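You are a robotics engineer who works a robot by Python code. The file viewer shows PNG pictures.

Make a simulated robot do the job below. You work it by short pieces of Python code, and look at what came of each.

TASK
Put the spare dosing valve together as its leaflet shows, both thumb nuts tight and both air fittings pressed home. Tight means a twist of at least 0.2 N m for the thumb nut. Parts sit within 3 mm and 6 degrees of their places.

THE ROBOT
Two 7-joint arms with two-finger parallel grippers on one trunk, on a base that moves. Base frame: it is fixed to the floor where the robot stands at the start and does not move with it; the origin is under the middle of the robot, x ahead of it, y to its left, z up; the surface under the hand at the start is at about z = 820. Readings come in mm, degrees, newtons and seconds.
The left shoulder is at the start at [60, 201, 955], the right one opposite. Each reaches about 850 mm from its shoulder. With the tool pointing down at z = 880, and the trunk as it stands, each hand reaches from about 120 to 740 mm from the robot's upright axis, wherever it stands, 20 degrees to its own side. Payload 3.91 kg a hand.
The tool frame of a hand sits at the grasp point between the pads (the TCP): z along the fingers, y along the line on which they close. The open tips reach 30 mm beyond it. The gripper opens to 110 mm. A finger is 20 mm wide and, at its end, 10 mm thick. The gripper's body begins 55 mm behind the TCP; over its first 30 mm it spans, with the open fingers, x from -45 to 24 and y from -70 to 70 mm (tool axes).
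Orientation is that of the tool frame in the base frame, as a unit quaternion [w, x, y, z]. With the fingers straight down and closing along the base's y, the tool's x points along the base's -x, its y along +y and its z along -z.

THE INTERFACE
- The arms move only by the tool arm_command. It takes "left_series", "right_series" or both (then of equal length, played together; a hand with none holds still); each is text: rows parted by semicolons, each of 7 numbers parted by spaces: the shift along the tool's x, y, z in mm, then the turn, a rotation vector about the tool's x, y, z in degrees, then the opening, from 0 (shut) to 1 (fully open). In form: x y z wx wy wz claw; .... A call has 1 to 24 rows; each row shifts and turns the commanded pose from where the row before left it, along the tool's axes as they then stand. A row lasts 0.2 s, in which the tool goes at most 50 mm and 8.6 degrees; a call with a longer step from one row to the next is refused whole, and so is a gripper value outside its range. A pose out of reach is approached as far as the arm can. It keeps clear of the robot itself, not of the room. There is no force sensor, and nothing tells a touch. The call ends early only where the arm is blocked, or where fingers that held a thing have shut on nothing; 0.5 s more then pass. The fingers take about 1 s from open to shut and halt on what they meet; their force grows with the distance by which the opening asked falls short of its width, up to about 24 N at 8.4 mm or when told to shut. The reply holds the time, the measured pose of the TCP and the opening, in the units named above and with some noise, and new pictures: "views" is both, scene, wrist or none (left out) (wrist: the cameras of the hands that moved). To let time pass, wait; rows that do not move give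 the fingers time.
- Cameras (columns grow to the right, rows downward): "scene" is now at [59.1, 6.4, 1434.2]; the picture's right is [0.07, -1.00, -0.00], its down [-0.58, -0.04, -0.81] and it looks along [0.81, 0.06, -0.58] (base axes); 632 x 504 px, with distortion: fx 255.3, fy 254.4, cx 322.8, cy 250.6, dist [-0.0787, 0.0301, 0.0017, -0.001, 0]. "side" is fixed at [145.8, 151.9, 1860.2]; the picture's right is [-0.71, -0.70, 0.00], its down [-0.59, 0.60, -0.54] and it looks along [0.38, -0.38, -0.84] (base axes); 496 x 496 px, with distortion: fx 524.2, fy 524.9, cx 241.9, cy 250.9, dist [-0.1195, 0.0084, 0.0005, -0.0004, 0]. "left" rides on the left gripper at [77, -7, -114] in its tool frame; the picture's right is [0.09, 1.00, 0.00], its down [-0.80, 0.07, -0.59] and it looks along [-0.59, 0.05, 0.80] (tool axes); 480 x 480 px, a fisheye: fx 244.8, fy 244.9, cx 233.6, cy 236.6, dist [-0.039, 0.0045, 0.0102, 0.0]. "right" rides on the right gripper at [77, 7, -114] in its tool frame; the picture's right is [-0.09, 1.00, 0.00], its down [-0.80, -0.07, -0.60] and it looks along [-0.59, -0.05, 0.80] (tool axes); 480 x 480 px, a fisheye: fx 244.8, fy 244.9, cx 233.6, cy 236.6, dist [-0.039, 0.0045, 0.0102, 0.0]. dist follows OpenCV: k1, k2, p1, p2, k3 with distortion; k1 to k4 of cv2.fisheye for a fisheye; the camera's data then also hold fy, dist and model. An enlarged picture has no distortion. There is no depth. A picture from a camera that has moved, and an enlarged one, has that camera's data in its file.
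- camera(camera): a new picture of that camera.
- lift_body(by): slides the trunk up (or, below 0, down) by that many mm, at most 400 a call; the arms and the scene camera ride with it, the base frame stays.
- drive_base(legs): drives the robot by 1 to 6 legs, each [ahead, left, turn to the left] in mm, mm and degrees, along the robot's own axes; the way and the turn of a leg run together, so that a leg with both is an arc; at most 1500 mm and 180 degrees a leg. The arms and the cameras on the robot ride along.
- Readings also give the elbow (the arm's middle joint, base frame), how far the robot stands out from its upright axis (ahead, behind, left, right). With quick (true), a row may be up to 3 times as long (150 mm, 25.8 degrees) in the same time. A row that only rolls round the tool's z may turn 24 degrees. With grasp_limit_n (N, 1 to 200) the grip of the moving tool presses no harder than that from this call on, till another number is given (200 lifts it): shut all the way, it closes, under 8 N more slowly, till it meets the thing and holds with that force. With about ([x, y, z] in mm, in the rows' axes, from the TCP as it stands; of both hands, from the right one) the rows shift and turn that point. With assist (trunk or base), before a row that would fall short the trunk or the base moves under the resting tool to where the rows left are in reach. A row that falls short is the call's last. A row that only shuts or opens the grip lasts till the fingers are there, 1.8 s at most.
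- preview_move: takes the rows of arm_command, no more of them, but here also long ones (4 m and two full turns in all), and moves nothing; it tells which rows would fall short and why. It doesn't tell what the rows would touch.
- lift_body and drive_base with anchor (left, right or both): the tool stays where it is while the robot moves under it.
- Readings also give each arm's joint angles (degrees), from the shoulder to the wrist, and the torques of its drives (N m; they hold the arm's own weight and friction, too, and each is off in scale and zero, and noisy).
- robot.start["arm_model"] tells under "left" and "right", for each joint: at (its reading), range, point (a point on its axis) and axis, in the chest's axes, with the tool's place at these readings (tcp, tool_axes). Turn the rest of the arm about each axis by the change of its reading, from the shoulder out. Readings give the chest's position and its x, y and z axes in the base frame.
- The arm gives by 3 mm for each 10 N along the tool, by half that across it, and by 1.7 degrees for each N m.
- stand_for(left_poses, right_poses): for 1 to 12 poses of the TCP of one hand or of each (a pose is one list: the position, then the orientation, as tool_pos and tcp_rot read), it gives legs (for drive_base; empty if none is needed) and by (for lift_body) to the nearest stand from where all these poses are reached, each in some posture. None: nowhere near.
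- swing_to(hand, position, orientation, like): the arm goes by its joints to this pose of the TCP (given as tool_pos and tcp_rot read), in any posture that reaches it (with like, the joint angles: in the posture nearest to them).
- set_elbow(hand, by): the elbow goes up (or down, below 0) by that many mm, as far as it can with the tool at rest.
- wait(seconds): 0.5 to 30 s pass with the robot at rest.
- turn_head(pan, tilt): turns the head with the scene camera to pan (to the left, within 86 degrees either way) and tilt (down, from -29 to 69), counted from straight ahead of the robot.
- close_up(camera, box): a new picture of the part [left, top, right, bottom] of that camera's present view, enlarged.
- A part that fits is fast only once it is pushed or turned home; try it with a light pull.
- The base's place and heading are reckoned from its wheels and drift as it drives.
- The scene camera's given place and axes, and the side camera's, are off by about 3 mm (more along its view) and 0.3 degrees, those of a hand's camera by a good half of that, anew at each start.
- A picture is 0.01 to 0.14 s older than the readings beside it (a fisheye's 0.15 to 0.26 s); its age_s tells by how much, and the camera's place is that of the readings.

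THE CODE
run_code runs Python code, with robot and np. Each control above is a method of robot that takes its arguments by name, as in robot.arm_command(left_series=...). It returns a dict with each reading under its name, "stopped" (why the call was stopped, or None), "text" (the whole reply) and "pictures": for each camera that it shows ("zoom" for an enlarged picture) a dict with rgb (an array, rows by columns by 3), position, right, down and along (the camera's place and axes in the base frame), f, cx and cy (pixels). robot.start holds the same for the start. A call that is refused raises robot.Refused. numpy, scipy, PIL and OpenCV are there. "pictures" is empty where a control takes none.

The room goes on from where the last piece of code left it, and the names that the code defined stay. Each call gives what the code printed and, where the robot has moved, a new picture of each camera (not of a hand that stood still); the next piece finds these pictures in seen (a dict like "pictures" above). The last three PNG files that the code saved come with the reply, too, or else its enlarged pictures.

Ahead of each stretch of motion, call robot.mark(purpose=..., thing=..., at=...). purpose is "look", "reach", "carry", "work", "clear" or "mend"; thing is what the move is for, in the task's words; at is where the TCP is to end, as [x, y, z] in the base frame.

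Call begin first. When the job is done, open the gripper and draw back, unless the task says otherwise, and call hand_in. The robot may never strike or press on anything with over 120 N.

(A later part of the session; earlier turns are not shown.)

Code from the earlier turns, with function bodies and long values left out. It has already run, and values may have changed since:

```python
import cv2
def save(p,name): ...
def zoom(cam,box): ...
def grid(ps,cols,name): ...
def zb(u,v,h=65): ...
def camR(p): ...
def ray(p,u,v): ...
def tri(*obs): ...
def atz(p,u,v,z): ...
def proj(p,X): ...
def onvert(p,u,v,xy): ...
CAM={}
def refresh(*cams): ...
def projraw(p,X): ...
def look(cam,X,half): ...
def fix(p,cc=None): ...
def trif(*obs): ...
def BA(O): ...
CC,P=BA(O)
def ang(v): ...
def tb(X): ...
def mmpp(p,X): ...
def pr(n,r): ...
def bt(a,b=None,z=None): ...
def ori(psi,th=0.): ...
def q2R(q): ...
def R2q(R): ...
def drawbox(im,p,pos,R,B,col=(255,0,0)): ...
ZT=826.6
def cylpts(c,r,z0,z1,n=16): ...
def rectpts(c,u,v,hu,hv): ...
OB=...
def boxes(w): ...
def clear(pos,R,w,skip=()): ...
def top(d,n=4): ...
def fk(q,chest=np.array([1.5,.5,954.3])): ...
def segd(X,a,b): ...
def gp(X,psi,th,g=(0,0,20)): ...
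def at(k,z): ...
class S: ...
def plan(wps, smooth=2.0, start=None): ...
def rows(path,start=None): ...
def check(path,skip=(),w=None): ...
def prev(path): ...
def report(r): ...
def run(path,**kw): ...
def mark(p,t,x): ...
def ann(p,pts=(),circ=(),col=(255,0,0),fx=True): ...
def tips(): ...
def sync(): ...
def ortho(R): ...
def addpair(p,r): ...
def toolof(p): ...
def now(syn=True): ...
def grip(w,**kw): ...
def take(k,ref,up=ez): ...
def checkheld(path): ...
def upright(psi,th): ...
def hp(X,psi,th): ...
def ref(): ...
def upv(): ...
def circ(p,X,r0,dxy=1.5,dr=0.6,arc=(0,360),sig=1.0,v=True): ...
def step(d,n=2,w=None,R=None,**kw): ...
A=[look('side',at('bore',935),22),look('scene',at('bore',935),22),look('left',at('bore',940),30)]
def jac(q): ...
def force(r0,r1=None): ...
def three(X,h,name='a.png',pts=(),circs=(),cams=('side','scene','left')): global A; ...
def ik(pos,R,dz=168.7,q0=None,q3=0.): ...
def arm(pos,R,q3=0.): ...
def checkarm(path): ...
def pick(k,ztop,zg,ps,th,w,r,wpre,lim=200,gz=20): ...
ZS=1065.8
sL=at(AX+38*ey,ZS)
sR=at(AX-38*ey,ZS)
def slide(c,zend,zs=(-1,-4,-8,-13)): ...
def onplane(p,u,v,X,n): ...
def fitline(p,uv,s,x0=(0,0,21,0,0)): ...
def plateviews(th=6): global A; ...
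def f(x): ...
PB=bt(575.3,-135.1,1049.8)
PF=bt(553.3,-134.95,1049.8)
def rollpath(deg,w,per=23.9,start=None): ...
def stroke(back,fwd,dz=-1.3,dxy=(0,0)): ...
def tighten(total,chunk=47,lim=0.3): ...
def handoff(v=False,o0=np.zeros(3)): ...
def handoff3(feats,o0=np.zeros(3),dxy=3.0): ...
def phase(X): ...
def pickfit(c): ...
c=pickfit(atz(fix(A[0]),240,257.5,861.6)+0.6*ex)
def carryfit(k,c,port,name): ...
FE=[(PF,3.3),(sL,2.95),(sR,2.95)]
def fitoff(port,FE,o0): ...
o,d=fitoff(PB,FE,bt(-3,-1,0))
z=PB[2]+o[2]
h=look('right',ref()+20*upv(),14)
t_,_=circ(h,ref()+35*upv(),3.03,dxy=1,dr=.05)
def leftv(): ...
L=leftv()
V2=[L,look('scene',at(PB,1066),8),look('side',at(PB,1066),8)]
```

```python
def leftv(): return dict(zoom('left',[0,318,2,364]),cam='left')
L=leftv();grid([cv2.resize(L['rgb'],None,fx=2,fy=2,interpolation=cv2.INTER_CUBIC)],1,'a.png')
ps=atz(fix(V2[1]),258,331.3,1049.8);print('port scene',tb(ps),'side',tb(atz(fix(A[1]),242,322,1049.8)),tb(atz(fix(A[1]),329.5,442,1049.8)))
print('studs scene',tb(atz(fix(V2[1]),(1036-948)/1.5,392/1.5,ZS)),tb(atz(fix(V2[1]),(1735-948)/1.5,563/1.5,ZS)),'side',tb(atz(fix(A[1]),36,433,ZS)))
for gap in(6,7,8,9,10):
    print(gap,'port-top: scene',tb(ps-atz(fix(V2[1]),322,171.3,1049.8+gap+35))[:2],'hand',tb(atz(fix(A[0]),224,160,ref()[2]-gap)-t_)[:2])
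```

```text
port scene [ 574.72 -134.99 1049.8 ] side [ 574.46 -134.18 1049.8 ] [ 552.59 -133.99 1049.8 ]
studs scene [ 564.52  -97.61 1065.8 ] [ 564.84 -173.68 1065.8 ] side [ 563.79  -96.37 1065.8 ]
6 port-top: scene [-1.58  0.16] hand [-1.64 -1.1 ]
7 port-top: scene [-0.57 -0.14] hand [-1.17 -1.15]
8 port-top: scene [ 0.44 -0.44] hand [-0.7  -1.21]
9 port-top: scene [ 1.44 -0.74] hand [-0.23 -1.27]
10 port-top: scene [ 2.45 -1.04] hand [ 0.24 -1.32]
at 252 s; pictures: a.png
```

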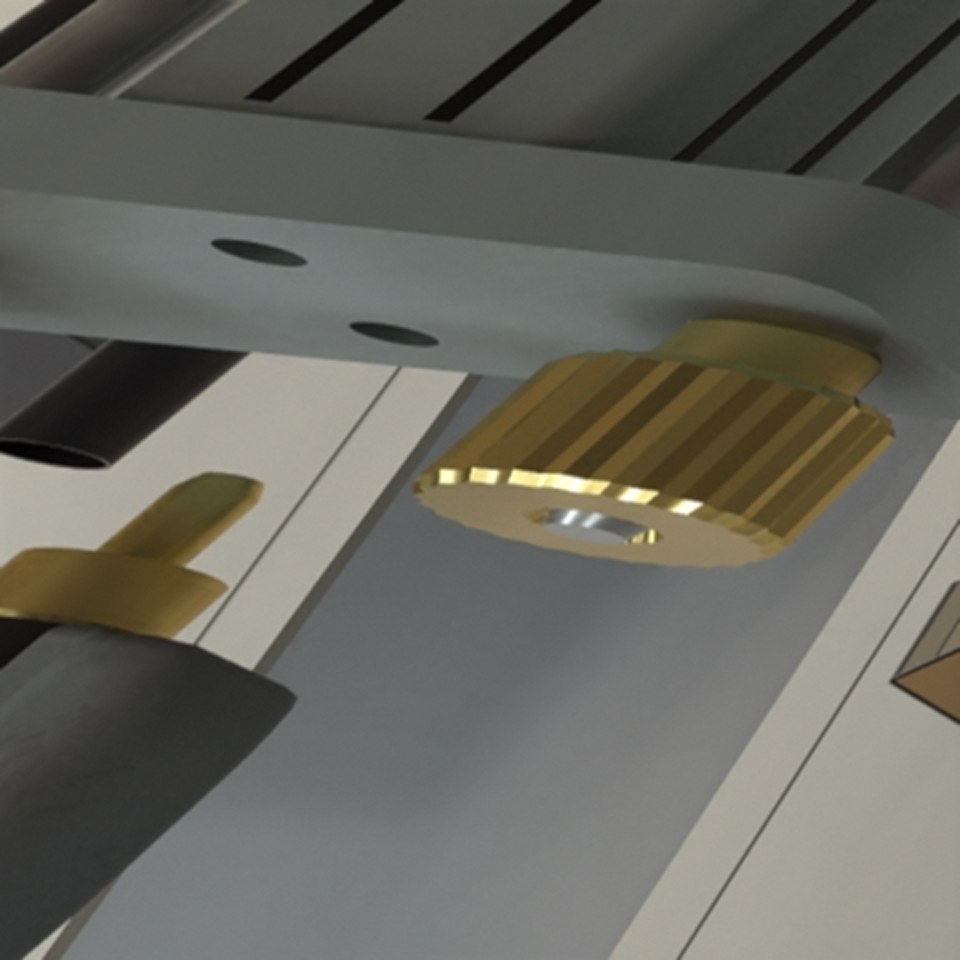

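```python
tp,e=trif((L,117,240.5),(V2[1],(1363-948)/1.5,436/1.5));pr('tip',(tp,e))
pp,e=trif((L,197,167),(V2[1],258,331.3));pr('port',(pp,e));print(tb(pp-tp))
sh,e=trif((L,57,288),(V2[1],(1382-948)/1.5,403/1.5));pr('shoulder',(sh,e))
for ln in(33,34,35):print(ln,tb(atz(fix(V2[1]),322,171.3,tp[2]+ln)-tp))
pr('top side+scene',trif((V2[1],322,171.3),(A[1],884-632,131)));pr('port side+scene',trif((V2[1],258,331.3),(A[1],242,322)))
```

```text
tip [ 521.43 -275.22 1062.02] table [ 573.96 -134.9  1062.02] [0.17 0.17]
port [ 521.69 -275.82 1049.56] table [ 574.37 -135.41 1049.56] [0.6 0.6]
[  0.4   -0.52 -12.46]
shoulder [ 520.14 -274.71 1069.92] table [ 572.59 -134.73 1069.92] [0.49 0.49]
33 [-1.92  1.01 33.  ]
34 [-2.93  1.31 34.  ]
35 [-3.93  1.61 35.  ]
top side+scene [ 521.65 -274.52 1092.78] table [ 574.   -134.16 1092.78] [0.4 0.4]
port side+scene [ 522.49 -275.4  1049.17] table [ 575.04 -134.8  1049.17] [0.37 0.37]
at 252 s; pictures: none, as the robot has not moved
```

```python
S.g=S.g+3.8*S.up;PB=bt(574.5,-135.05,1049.7);PF=bt(552.5,-134.9,1049.7);FE=[(PF,3.3),(sL,2.95),(sR,2.95)]
R=upright(180,0);step(ref()+bt(0.4,-0.7,-10)-R@S.g-S.pos,R=R);refresh()
o,d=fitoff(PB,FE,bt(-2,-1,0))
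def fitviews(port):
    global V2
    V2=[leftv(),look('scene',at(port,1060),8)];grid([cv2.resize(p['rgb'],None,fx=1.5,fy=1.5,interpolation=cv2.INTER_CUBIC) for p in V2],2,'a.png')
fitviews(PB)
```

```text
t 253.1 stop None tcp(tb) [ 572.14 -135.14 1096.  ] err [ 1.6   0.49 -0.32] rot [ 0.27 -0.16 -0.1 ] w 12.7 
   q [4.7, 29.0, 5.4, 80.7, -23.8, 71.7, 22.5] tau [-4.66, -14.16, 2.59, -5.56, -0.05, -0.12, 0.04] chest [1.1, 0.1, 1123.9]
   now [ 572.82 -135.   1094.8 ] err [ 2.28  0.63 -1.52] rot [ 0.16 -0.01 -0.21]
   ref [ 574.96 -134.74 1051.06] up [-0.05 -0.16 57.3 ]
   offset3 [ 0.97  0.13 -4.05] res [-2.13  2.47  1.46 -1.55  0.58 -0.81]
port-tip [ 0.51 -0.17 -5.42]
at 253 s; pictures: scene, right, side, a.png
```

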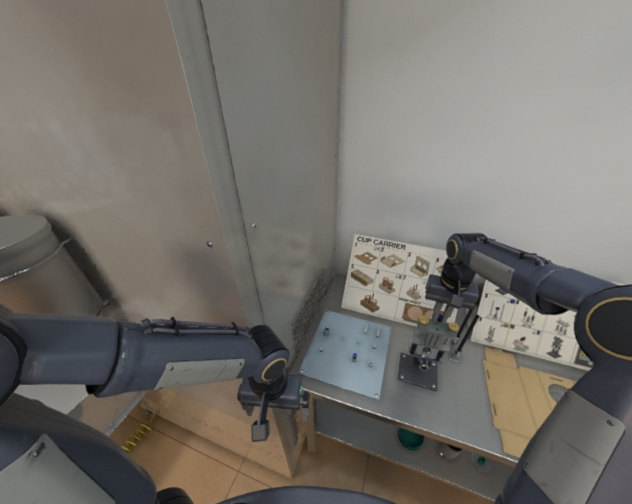

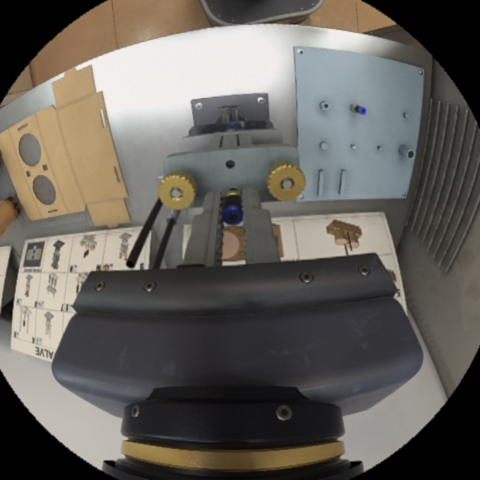

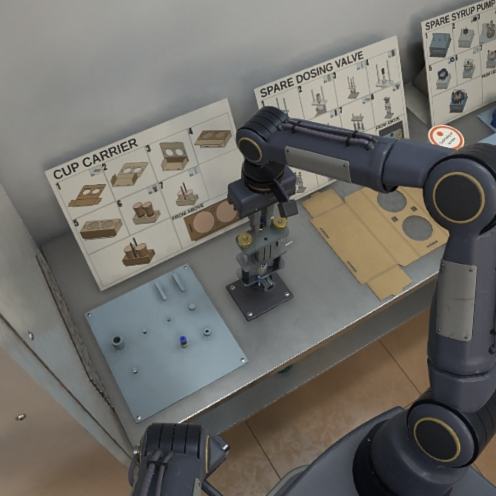

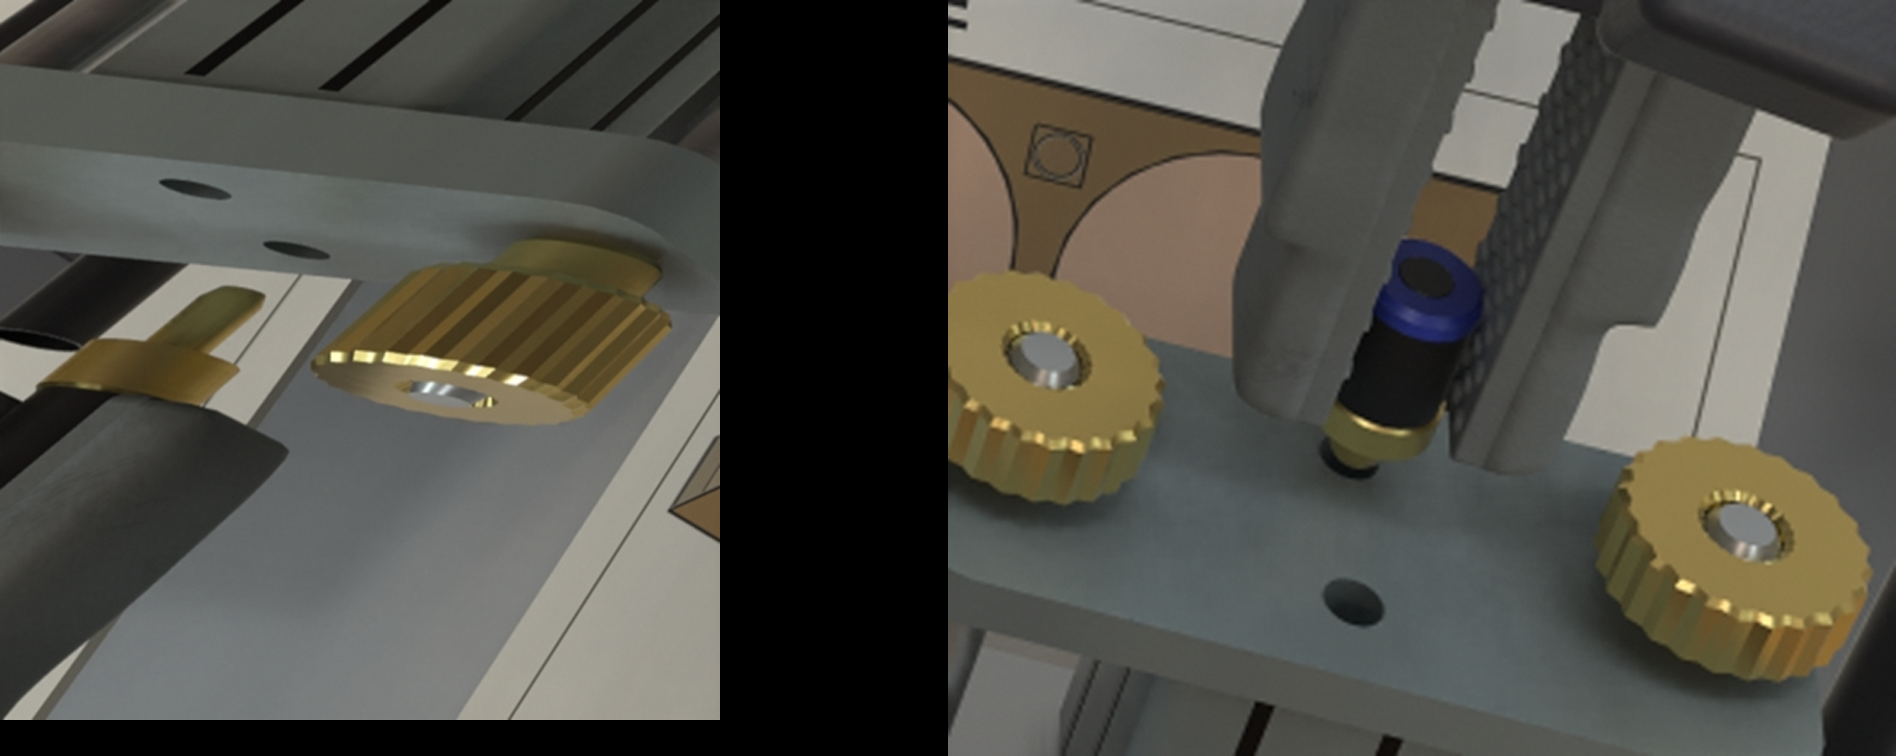

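```python
def tipoff(tl,ts,pl,ps):
    f=lambda l,s:trif((V2[0],l[0]/1.5,l[1]/1.5),(V2[1],(s[0]-948)/1.5,s[1]/1.5))
    a,b=f(tl,ts),f(pl,ps);print(a[1],b[1],'port-tip',tb(b[0]-a[0]));return b[0]-a[0]
d=tipoff((241,292),(1357,455),(296,250),(1350,457))
```

```text
[0.28 0.28] [0.6 0.6] port-tip [ 3.68 -1.25 -5.47]
at 253 s; pictures: none, as the robot has not moved
```

```python
report(robot.wait(seconds=0.5));now();refresh();o,d=fitoff(PB,FE,bt(-1,0,0));fitviews(PB)
```

```text
t 253.6 stop None tcp(tb) [ 571.97 -135.29 1096.3 ] err [-0.85 -0.29  1.5 ] rot [-0.01 -0.05 -0.01] w 12.7 
   q [4.7, 28.9, 5.4, 80.8, -23.8, 71.7, 22.5] tau [-4.79, -14.08, 2.64, -5.81, -0.04, -0.03, 0.03] chest [1.0, 0.1, 1123.9]
   now [ 572.64 -135.08 1095.11] err [-0.18 -0.08  0.31] rot [-0.   -0.01 -0.02]
   offset3 [0.68 0.33 0.89] res [-2.17  2.67  1.55 -1.34  0.53 -1.22]
port-tip [ 0.39  0.1  -0.78]
at 254 s; pictures: scene, side, a.png
```

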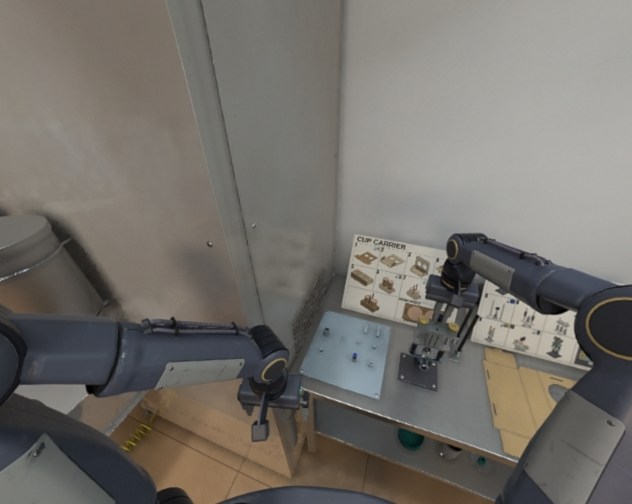

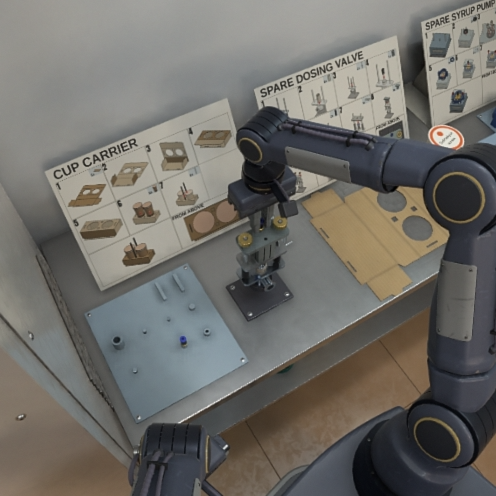

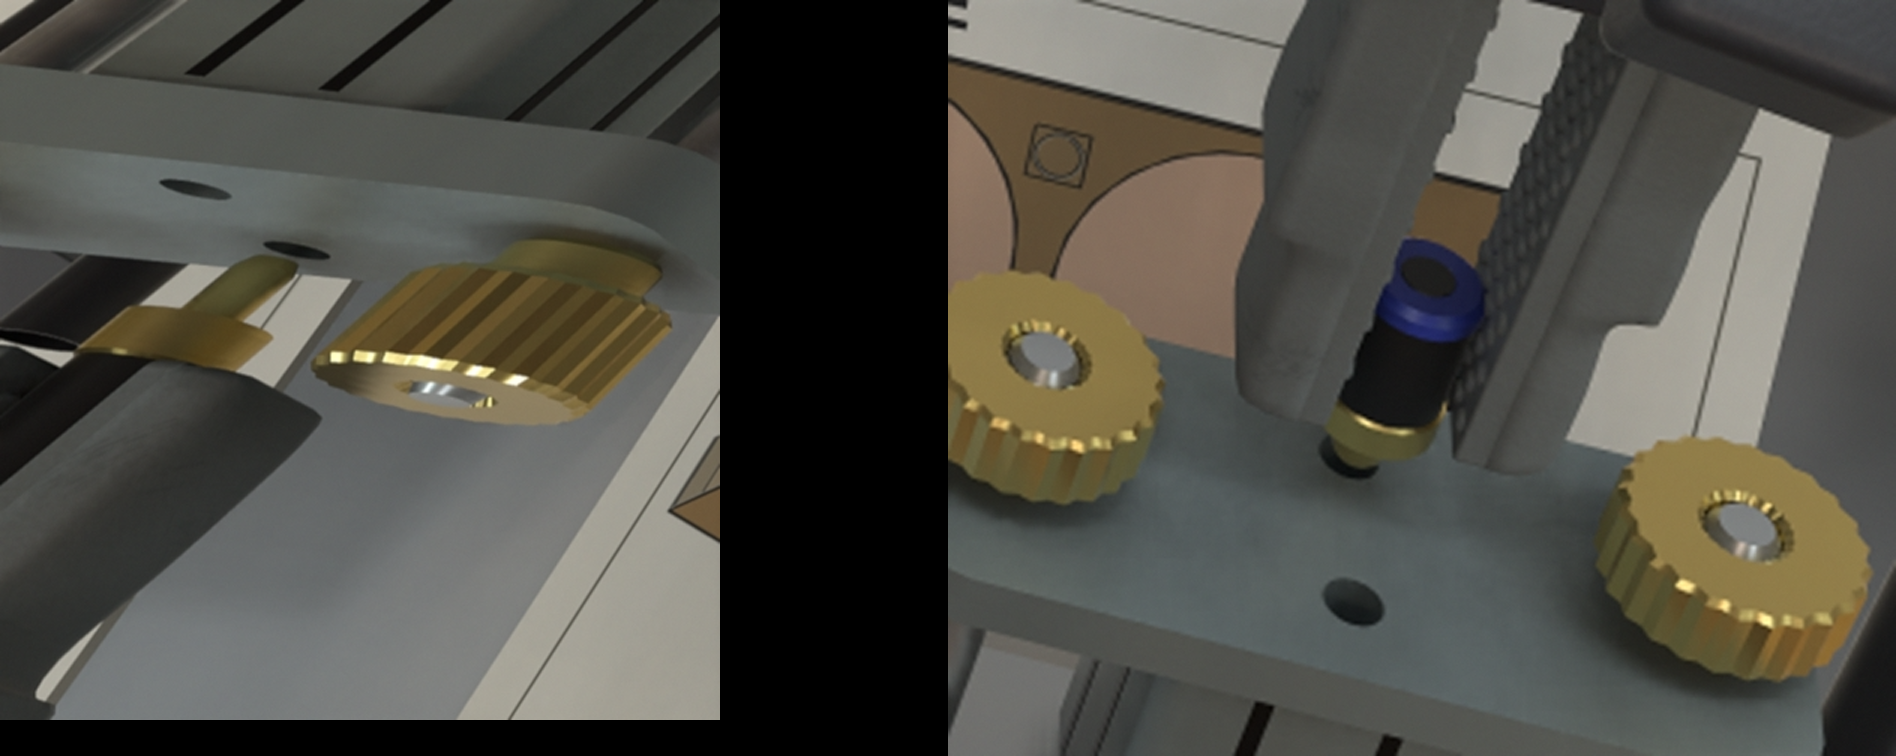

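```python
d2=tipoff((275,260),(1358,454),(296,250),(1350,457));d=at(0.4*d+0.6*d2,0);print(tb(d))
r0=S.last
mark('work','first air fitting',S.pos-[0,0,9])
run([(S.pos+d+[0,0,z],S.R,0) for z in(0,-2,-5,-5)]);now(False);F=force(r0);print(tb(ref()))
if F[2]>-5:
    run([(S.pos+[0,0,z],S.R,0) for z in(-3,-6,-6)]);now(False);F=force(r0);print(tb(ref()))
fitviews(PB)
```

```text
[0.52 0.52] [0.54 0.54] port-tip [ 0.54  0.51 -1.43]
[0.48 0.35 0.  ]
t 254.7 stop None tcp(tb) [ 573.23 -134.55 1092.5 ] err [0.1  0.19 2.39] rot [-0.03  0.07  0.01] w 12.7 
   q [4.9, 29.4, 5.3, 80.7, -23.8, 71.3, 22.4] tau [-4.36, -13.09, 2.39, -6.06, -0.28, -0.1, 0.04] chest [0.9, 0.3, 1123.9]
   now [ 572.83 -135.48 1091.93] err [-0.3  -0.75  1.82] rot [ 0.06  0.13 -0.01]
   pushes with (table axes) [ 0.94 -0.64 -1.16]
[ 574.86 -135.18 1048.19]
t 255.3 stop None tcp(tb) [ 573.82 -135.23 1085.3 ] err [ 0.69 -0.49  1.19] rot [-0.12 -0.06  0.01] w 12.7 
   q [5.0, 29.7, 5.2, 81.3, -24.0, 70.4, 22.6] tau [-3.73, -11.57, 1.65, -5.49, -0.41, -0.38, 0.06] chest [1.1, -0.4, 1124.9]
   now [ 571.38 -136.49 1086.87] err [-1.74 -1.76  2.76] rot [-0.05  0.03  0.02]
   pushes with (table axes) [ 2.49 -0.89 -5.14]
[ 573.5  -136.27 1043.14]
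at 255 s; pictures: scene, right, side, a.png
```

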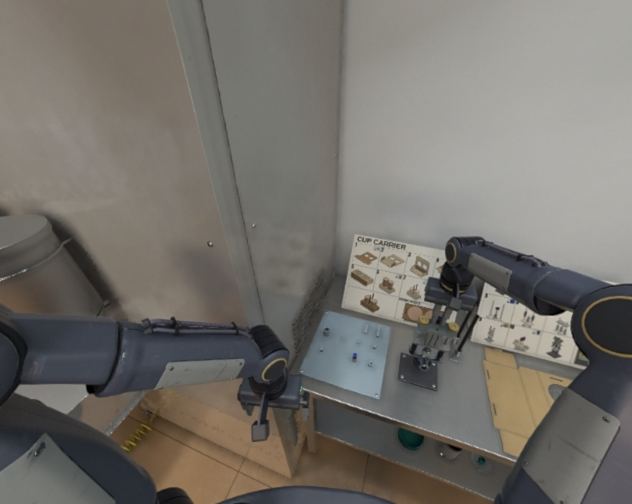

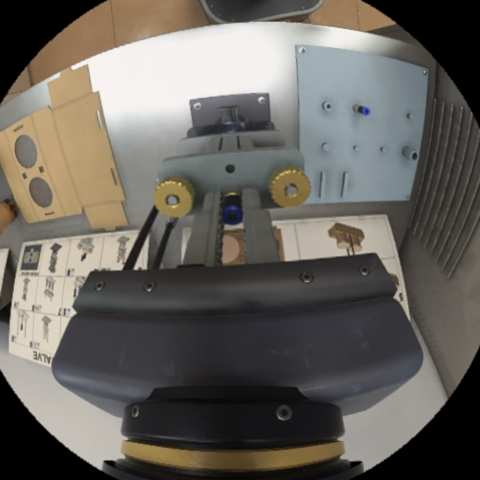

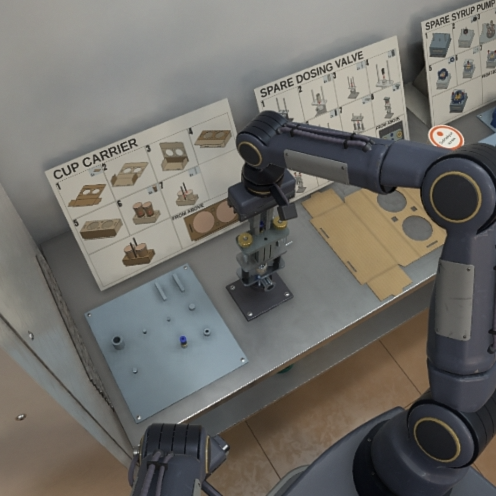

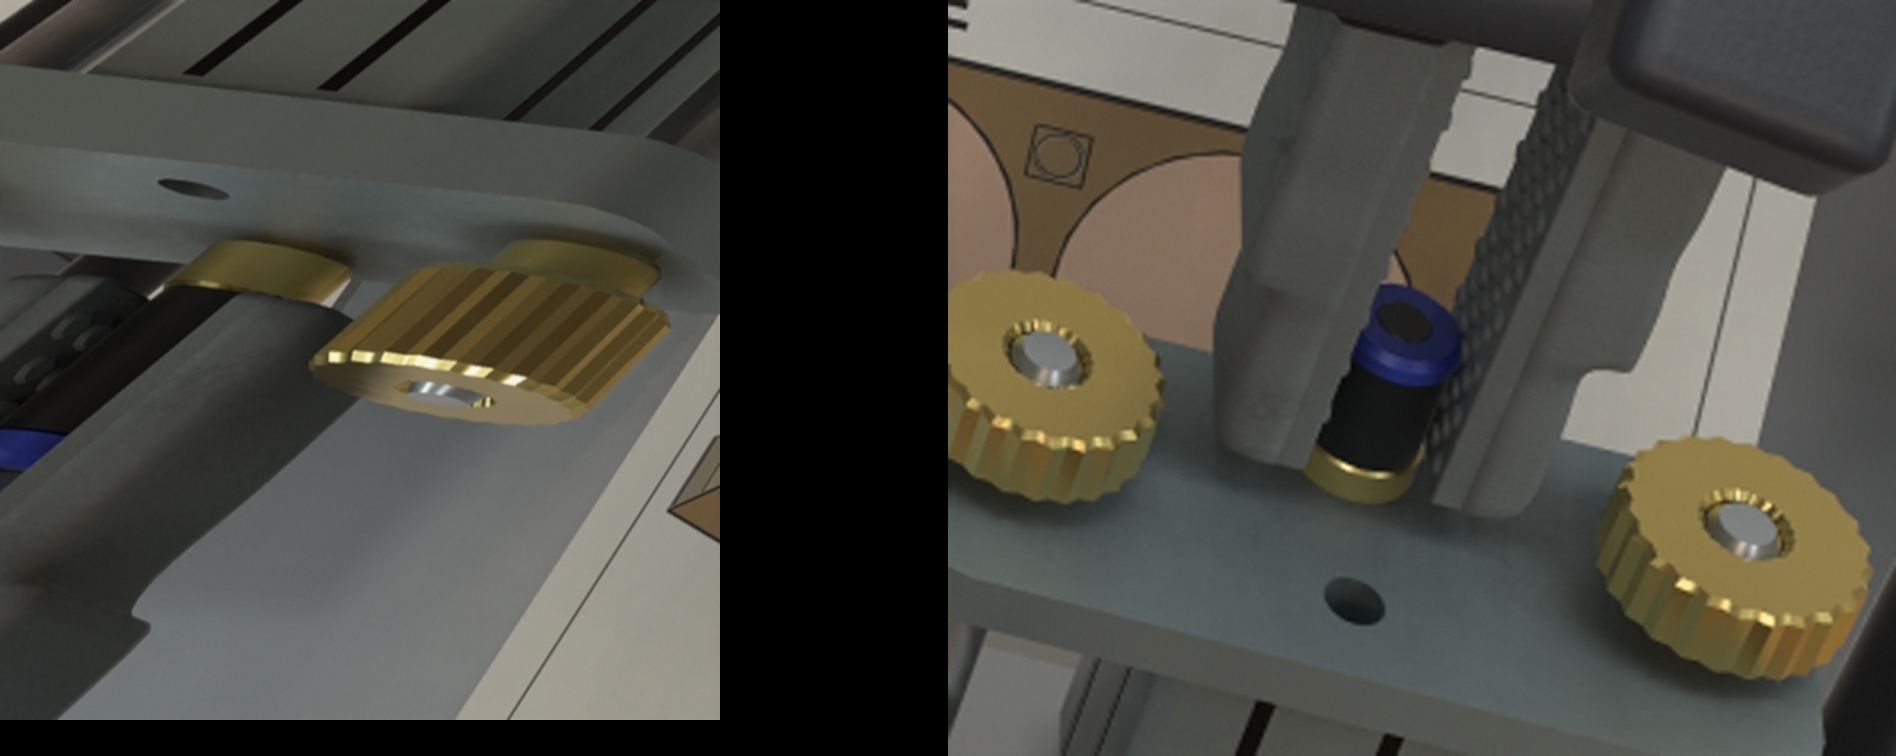

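```python
Lb=V2[0]
run([(S.pos+bt(-0.5,0.2,z),S.R,0) for z in(-2.5,-5,-5,-5)]);now(False);F=force(r0);print(tb(ref()))
fitviews(PB)
def crop(p,b,s=4): return cv2.resize(p['rgb'][b[1]:b[3],b[0]:b[2]],None,fx=s,fy=s,interpolation=cv2.INTER_CUBIC)
grid([crop(Lb,[70,110,270,240]),crop(V2[0],[70,110,270,240])],2,'b.png')
```

```text
t 256.2 stop None tcp(tb) [ 573.72 -135.25 1085.3 ] err [ 1.09 -0.71  6.19] rot [-0.11 -0.17  0.01] w 12.7 
   q [5.0, 29.7, 5.1, 81.3, -24.0, 70.2, 22.6] tau [-2.53, -7.51, 1.27, -2.21, -0.11, -0.61, 0.05] chest [1.2, -0.3, 1124.3]
   now [ 572.13 -134.23 1087.05] err [-0.49  0.31  7.94] rot [-0.02 -0.17 -0.02]
   pushes with (table axes) [  2.67   0.99 -15.55]
[ 574.4  -133.99 1043.32]
at 256 s; pictures: scene, side, a.png, b.png
```

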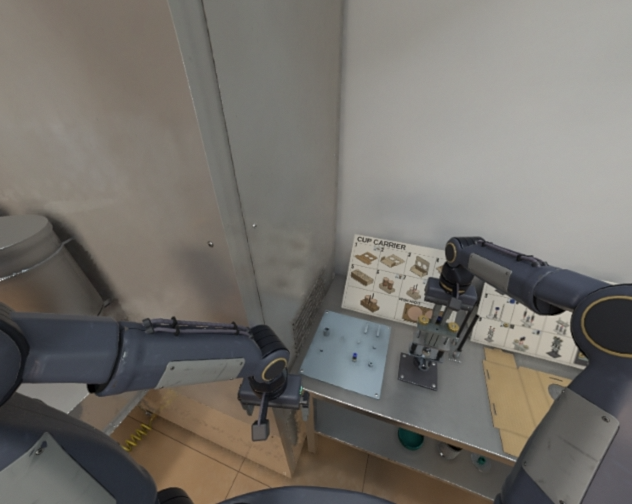

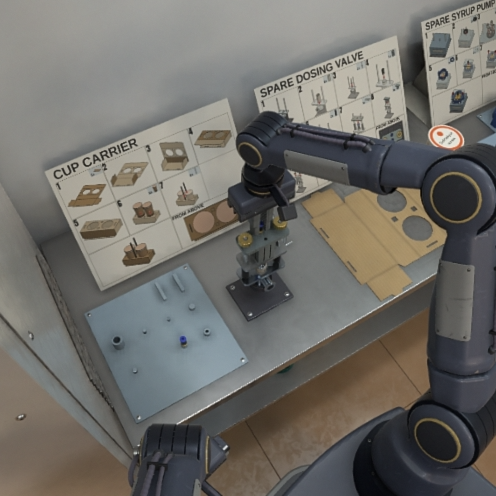

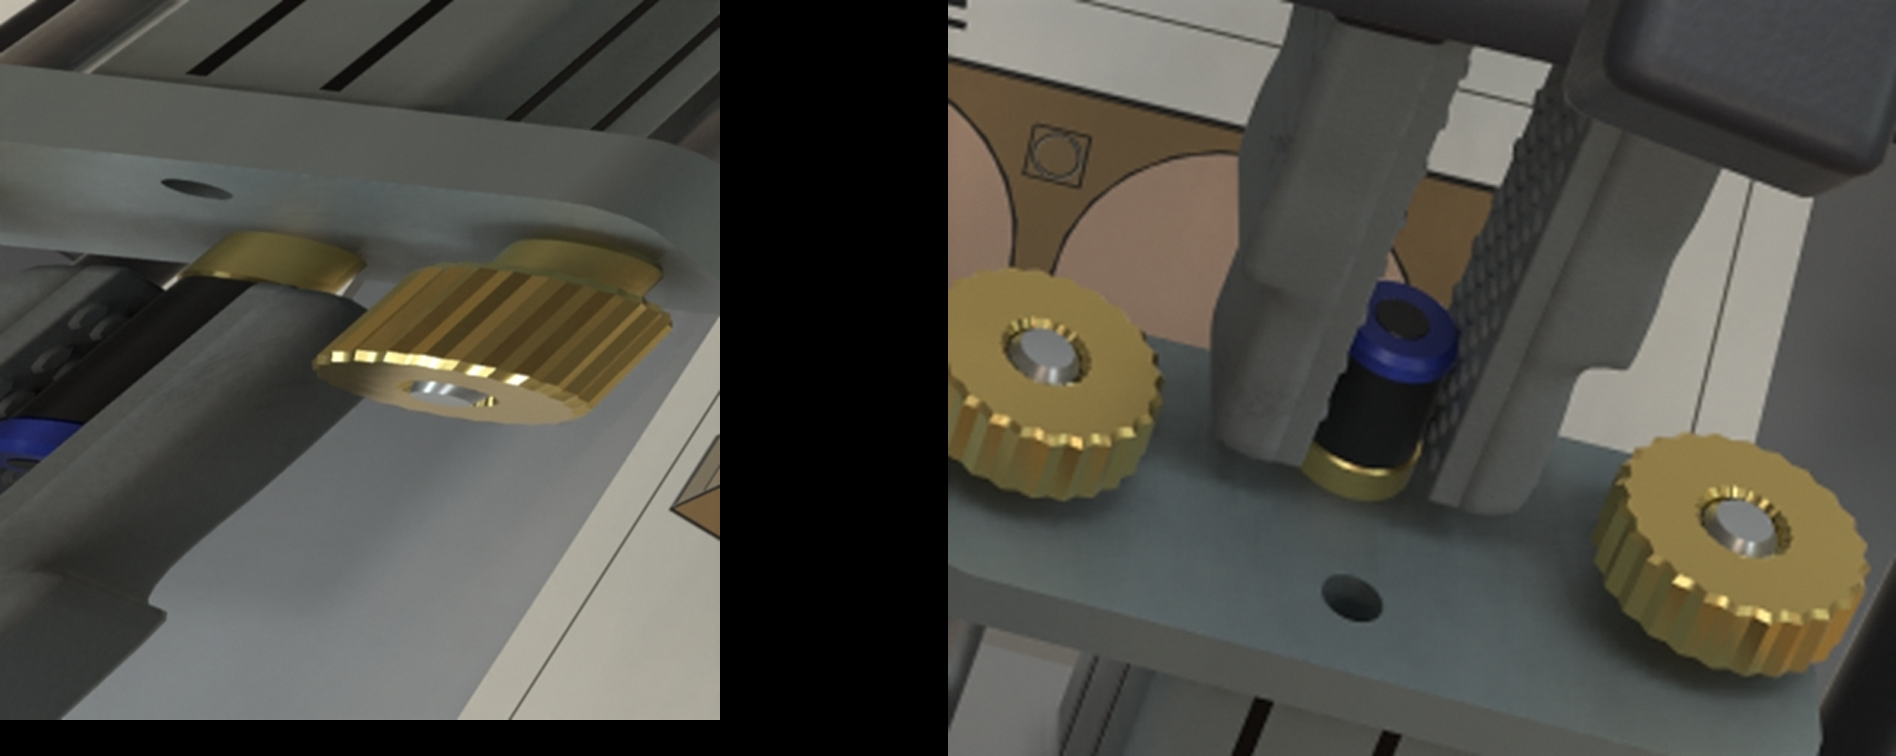

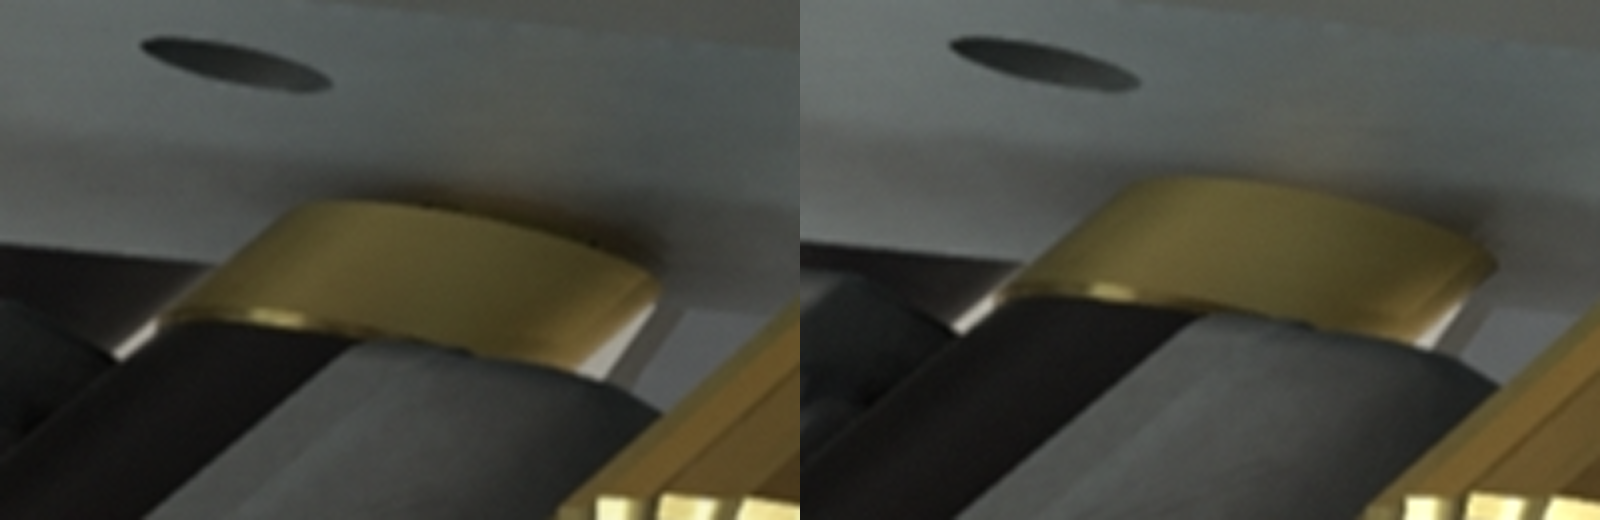

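```python
Lb=V2[0]
run([(S.pos+[0,0,z],S.R,0) for z in(4,8.3,8.3,8.3)]);now(False);F=force(r0);print(tb(ref()))
grid([crop(Lb,[70,110,270,240]),crop(leftv(),[70,110,270,240])],2,'b.png')
```

```text
t 257.1 stop None tcp(tb) [ 573.82 -135.23 1085.3 ] err [ 1.19 -0.69 -2.11] rot [-0.12 -0.06  0.01] w 12.7 
   q [4.8, 29.5, 5.1, 81.5, -24.1, 70.3, 22.8] tau [-5.76, -15.44, 3.24, -6.28, 0.09, -0.3, 0.07] chest [1.9, -0.1, 1124.1]
   now [ 572.45 -134.98 1087.  ] err [-0.17 -0.44 -0.41] rot [-0.01  0.08  0.02]
   pushes with (table axes) [0.7  1.07 2.2 ]
[ 574.53 -134.73 1043.26]
at 257 s; pictures: scene, side, b.png
```

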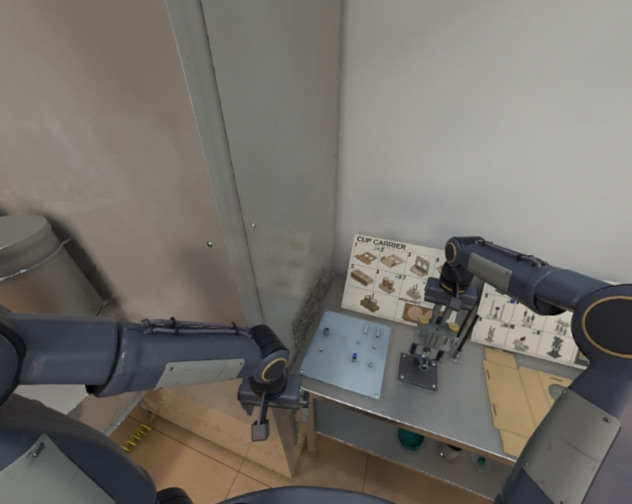

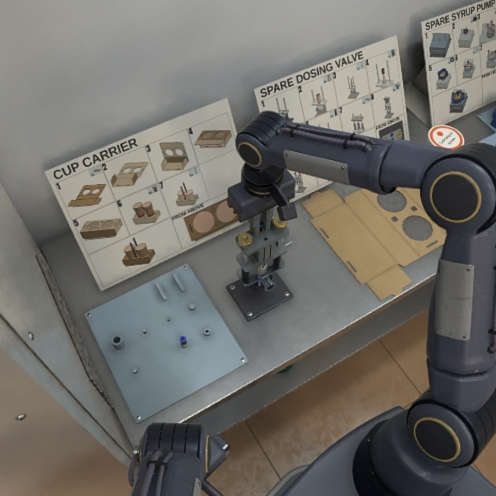

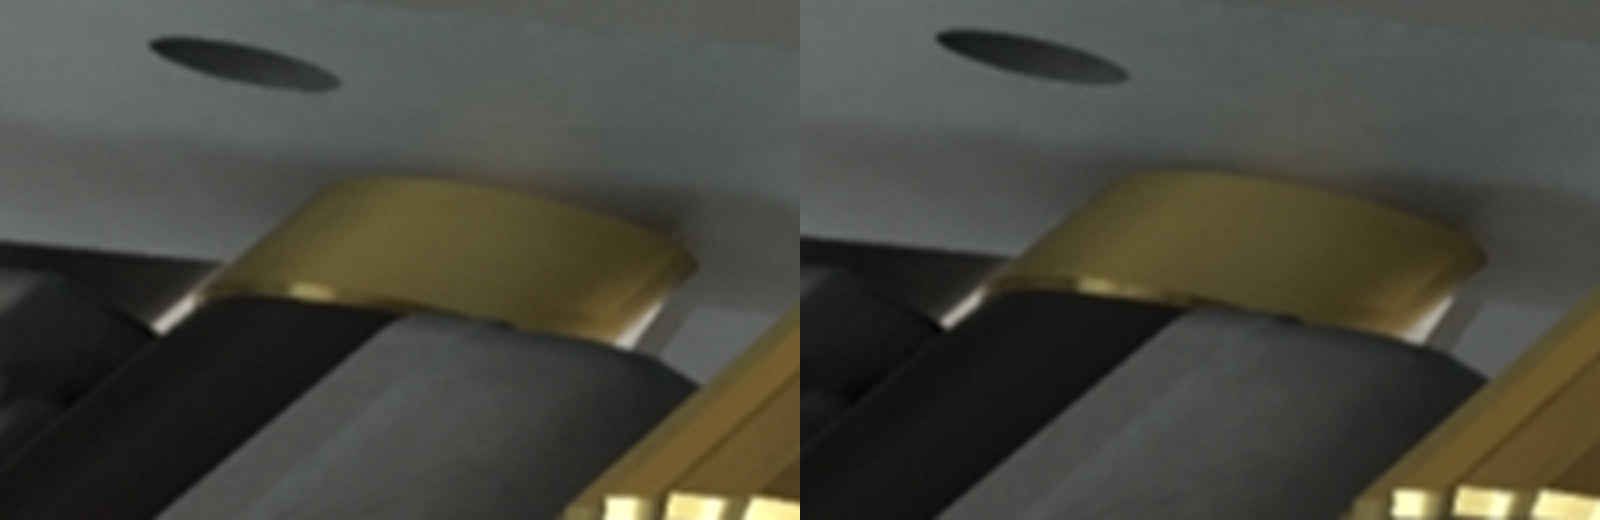

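```python
print(tb(S.pos),S.w,S.g,S.up)
print(S.last['text'])
print(OB.keys())
```

```text
[ 572.62 -134.54 1087.41] 0 [-2.01  0.15 43.74] [-0.  0. -1.]
t: 257.1
left_tool_pos: [285.5, 117.2, 1030.0]
left_tcp_rot: [-0.001, 0.0, 1.0, 0.0]
left_grip_width: 110.0
left_joint angles: [-27.2, 12.3, 0.6, 132.1, -24.3, 47.9, 46.1]
left_joint torques: [-1.95, -5.75, 1.64, -4.15, 0.01, -0.02, -0.01]
left_elbow: [125.6, 286.8, 1447.2]
right_tool_pos: [521.2, -275.5, 1085.3]
right_tcp_rot: [0.002, 0.129, 0.992, 0.0]
right_grip_width: 12.7
right_joint angles: [4.8, 29.5, 5.1, 81.5, -24.1, 70.3, 22.8]
right_joint torques: [-5.76, -15.44, 3.24, -6.28, 0.09, -0.3, 0.07]
right_elbow: [227.0, -317.8, 1396.1]
right joints allow a turn about the tool's z of: [210.0, -210.0]
trunk travel left (down, up): [-569.0, 21.0]
robot x, y, heading: [1.0, 1.6, -0.1]
stands out: [568.0, 287.0, 354.0, 382.0]
chest position: [1.9, -0.1, 1124.1]
chest axes: [[1.0, 0.0, -0.0017], [0.0, 1.0, 0.0005], [0.0017, -0.0005, 1.0]]
head pan, tilt: [4.3, 35.5]
dict_keys(['fitA', 'cup', 'post', 'studL', 'studR', 'flange', 'straws', 'leaflet', 'bushIn', 'stemIn', 'spR', 'pinB', 'pinA', 'spL', 'plateIn', 'cylIn', 'rails', 'nutL', 'nutR', 'cupfitB'])
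at 257 s; pictures: none, as the robot has not moved
```

```python
rb=S.last
mark('work','first air fitting',S.pos+[0,0,1.3])
p1=S.pos+[0,0,1.3]
run([(p1,S.R,0)]*3)
force(rb); force(r0)
now(False)
three(at(PB,1058),16,cams=('right','scene','left'))
```

```text
t 257.8 stop None tcp(tb) [ 573.82 -135.23 1085.3 ] err [ 1.19 -0.69 -3.41] rot [-0.12 -0.06  0.01] w 12.7 
   q [4.9, 29.5, 5.1, 81.5, -24.0, 70.3, 22.7] tau [-5.37, -17.05, 3.12, -7.88, -0.28, -0.17, 0.02] chest [2.2, -0.0, 1124.2]
   pushes with (table axes) [ 0.33 -1.88  4.24]
   pushes with (table axes) [ 1.03 -0.81  6.43]
   now [ 572.42 -135.02 1086.93] err [-0.2  -0.48 -1.78] rot [0.06 0.13 0.04]
at 258 s; pictures: scene, side, a.png
```

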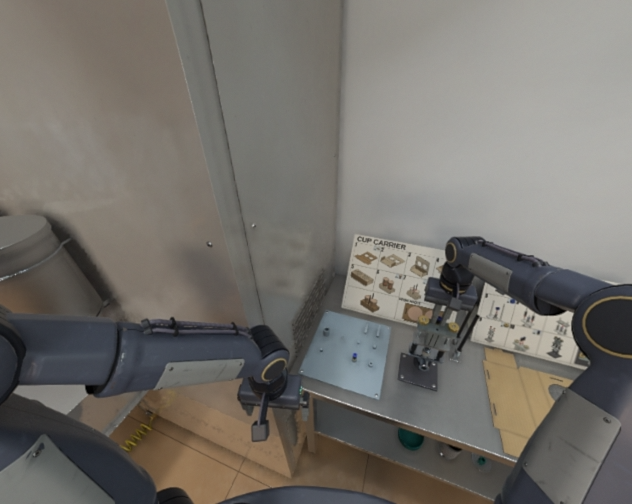

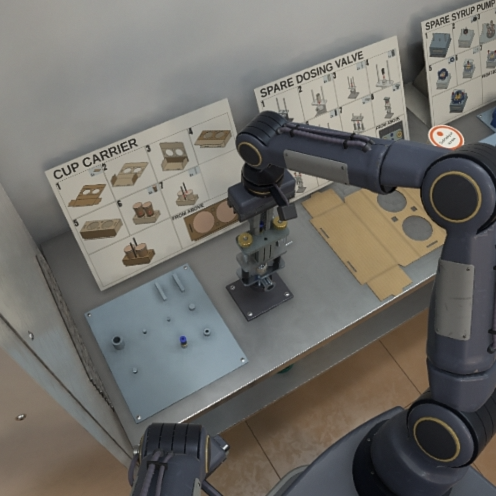

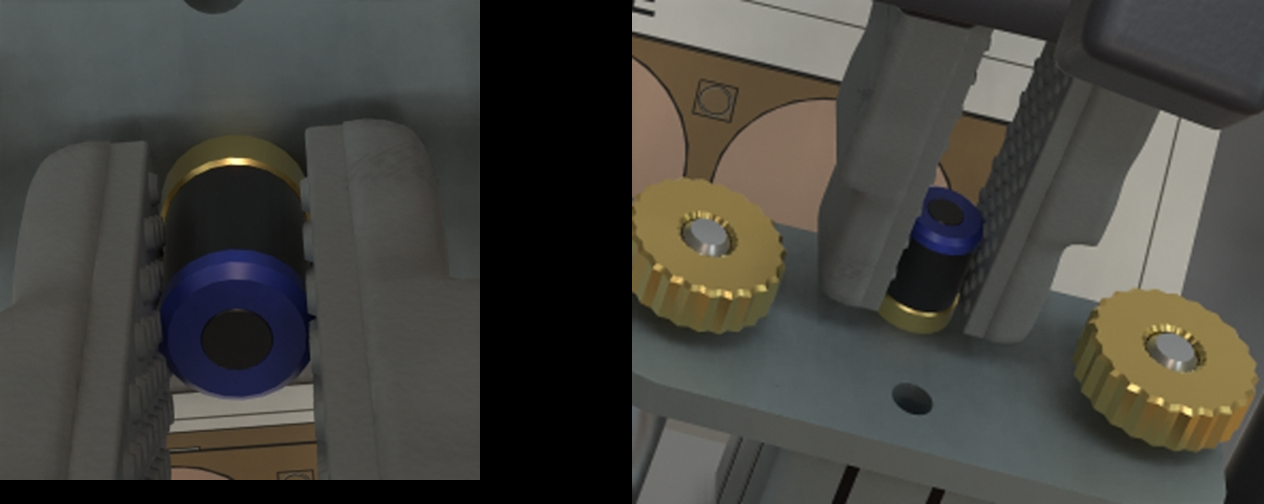

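```python
pz=S.pos-[0,0,1.8]
mark('clear','first air fitting',pz+[0,0,35])
run([(pz,S.R,0),(pz,S.R,22)])
now()
OB['fitIn']=cylpts(PB,7,1050,1074)
three(at('fitA',850),22,pts=[at('fitA',861.6)],cams=('side','scene','left'))
for p in A: print(p['cam'],proj(fix(p),at('fitA',861.6)))
gF,RF=gp(at('fitA',861.6),180,0,(-0.9,0.2,13))
wps=[(S.pos+[0,0,12],S.R,22,12),(S.pos+[0,0,36],S.R,22,20),(bt(550,-45,1122),RF,28,36),(gF+[0,0,130],RF,28,42),(gF+[0,0,50],RF,28,30),(gF+[0,0,28],RF,28,14)]
path=plan(wps);check(path);check(path[3:]);checkarm(path);print(np.array([tb(c[0]) for c in path]))
```

```text
t 258.8 stop None tcp(tb) [ 573.88 -134.69 1085.8 ] err [ 1.26 -0.15 -1.11] rot [-0.12 -0.06  0.01] w 22.4 
   q [4.8, 29.6, 5.1, 81.3, -24.0, 70.4, 22.7] tau [-4.78, -13.17, 2.79, -5.42, 0.01, -0.06, 0.02] chest [1.9, -0.0, 1124.3]
   now [ 571.99 -134.39 1087.99] err [-0.64  0.15  1.08] rot [ 0.02 -0.06  0.02]
side [[239.61 225.46]]
scene [[296.87 241.36]]
left [[222.18 281.95]]
15 rows; clear [('nutL', 1.4), ('nutR', 2.6), ('fitIn', 3.1), ('cylIn', 9.3), ('studL', 10.3)]
12 rows; clear [('fitIn', 0.0), ('nutL', 3.6), ('studL', 4.2), ('fitA', 12.9), ('nutR', 13.1)]
   arm: forearm-stud 164 ikerr 0.0 q4min 78.0 q6max 75.0 q7 21.0 48.0
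[[ 571.99 -134.39 1091.1 ]
 [ 571.99 -134.39 1101.93]
 [ 570.56 -128.61 1116.25]
 [ 565.14 -106.55 1123.03]
 [ 556.81  -72.48 1122.13]
 [ 549.8   -39.8  1110.82]
 [ 544.78   -9.81 1085.94]
 [ 540.48   19.21 1056.19]
 [ 536.28   47.53 1026.45]
 [ 533.64   65.27  996.66]
 [ 533.01   69.56  966.83]
 [ 533.01   69.56  938.53]
 [ 533.01   69.56  917.29]
 [ 533.01   69.56  906.23]
 [ 533.01   69.56  902.6 ]]
at 259 s; pictures: scene, right, side, a.png
```

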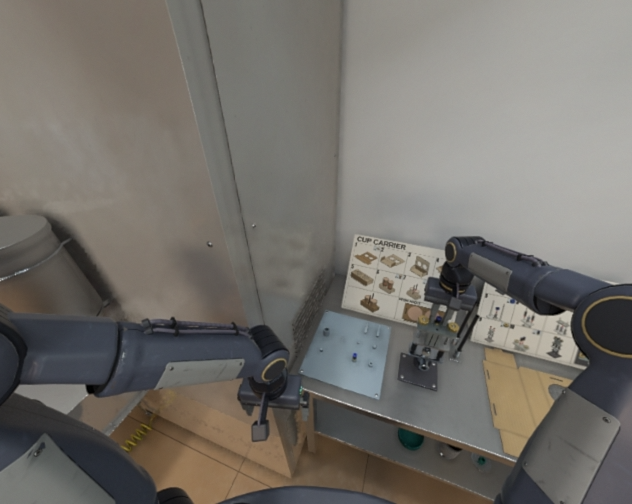

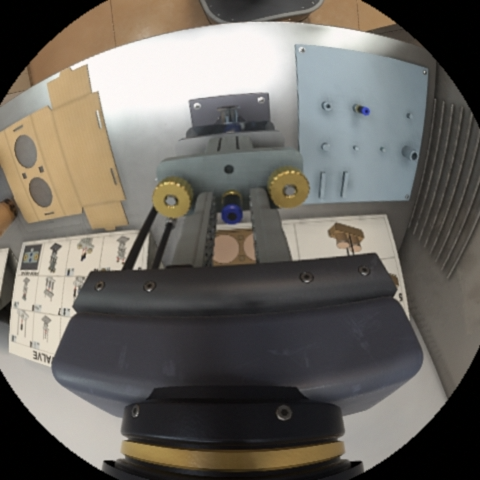

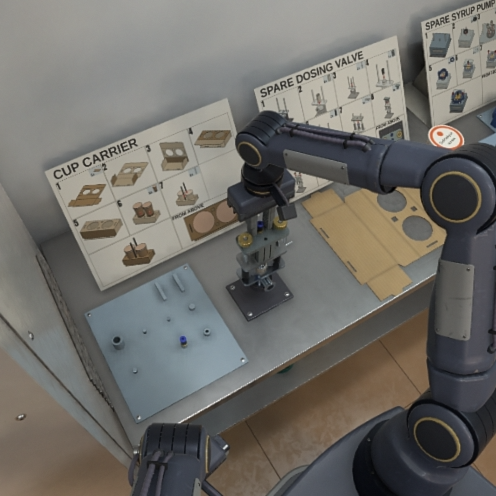

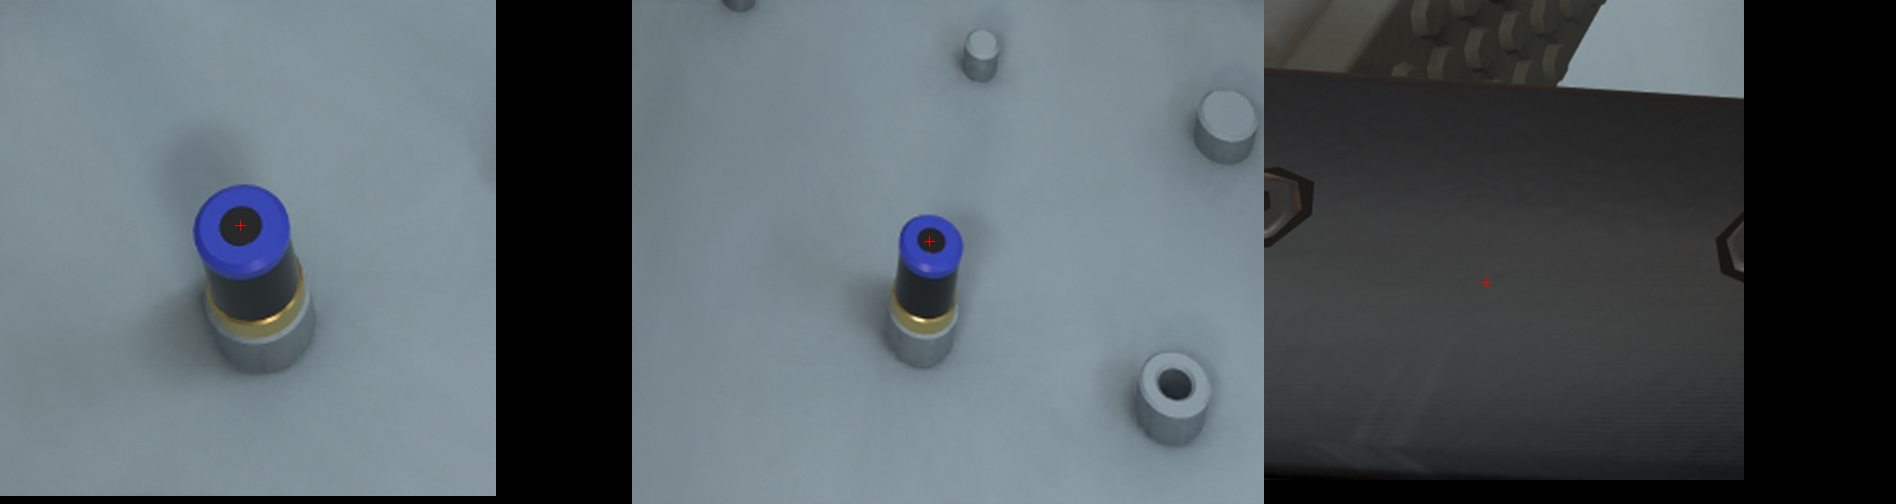

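```python
wps=[(S.pos+[0,0,12],S.R,22,12),(S.pos+[0,0,46],S.R,22,20),(bt(550,-45,1126),RF,28,36),(gF+[0,0,130],RF,28,42),(gF+[0,0,50],RF,28,30),(gF+[0,0,28],RF,28,14)]
path=plan(wps);path=[(p,R,22 if i<5 else 28) for i,(p,R,w) in enumerate(path)]
a=check(path);b=checkarm(path);print(np.array([tb(c[0]) for c in path[:6]]))
assert a>1.2 and b>65
mark('reach','second air fitting',gF)
run(path);now()
three(at('fitA',861.6),16,pts=[at('fitA',861.6)],cams=('right','side','scene'))
```

```text
16 rows; clear [('nutL', 1.4), ('nutR', 2.5), ('fitIn', 3.3), ('cylIn', 9.3), ('studL', 10.3)]
   arm: forearm-stud 164 ikerr 0.0 q4min 77.0 q6max 76.0 q7 21.0 48.0
[[ 571.99 -134.39 1090.96]
 [ 571.99 -134.39 1101.13]
 [ 571.86 -133.86 1117.8 ]
 [ 568.93 -121.95 1129.24]
 [ 562.19  -94.56 1130.43]
 [ 554.26  -61.34 1125.11]]
t 262.4 stop None tcp(tb) [532.16  67.52 903.6 ] err [-0.84 -2.04  1.  ] rot [0.07 0.36 0.24] w 28.6 
   q [-11.2, 58.1, 4.8, 82.2, -31.4, 49.7, 50.9] tau [-6.48, -16.32, 2.61, -4.52, -0.01, -0.08, 0.05] chest [1.8, 0.6, 1125.0]
   now [530.38  69.72 904.63] err [-2.62  0.16  2.03] rot [0.01 0.42 0.33]
at 262 s; pictures: scene, right, side, a.png
```

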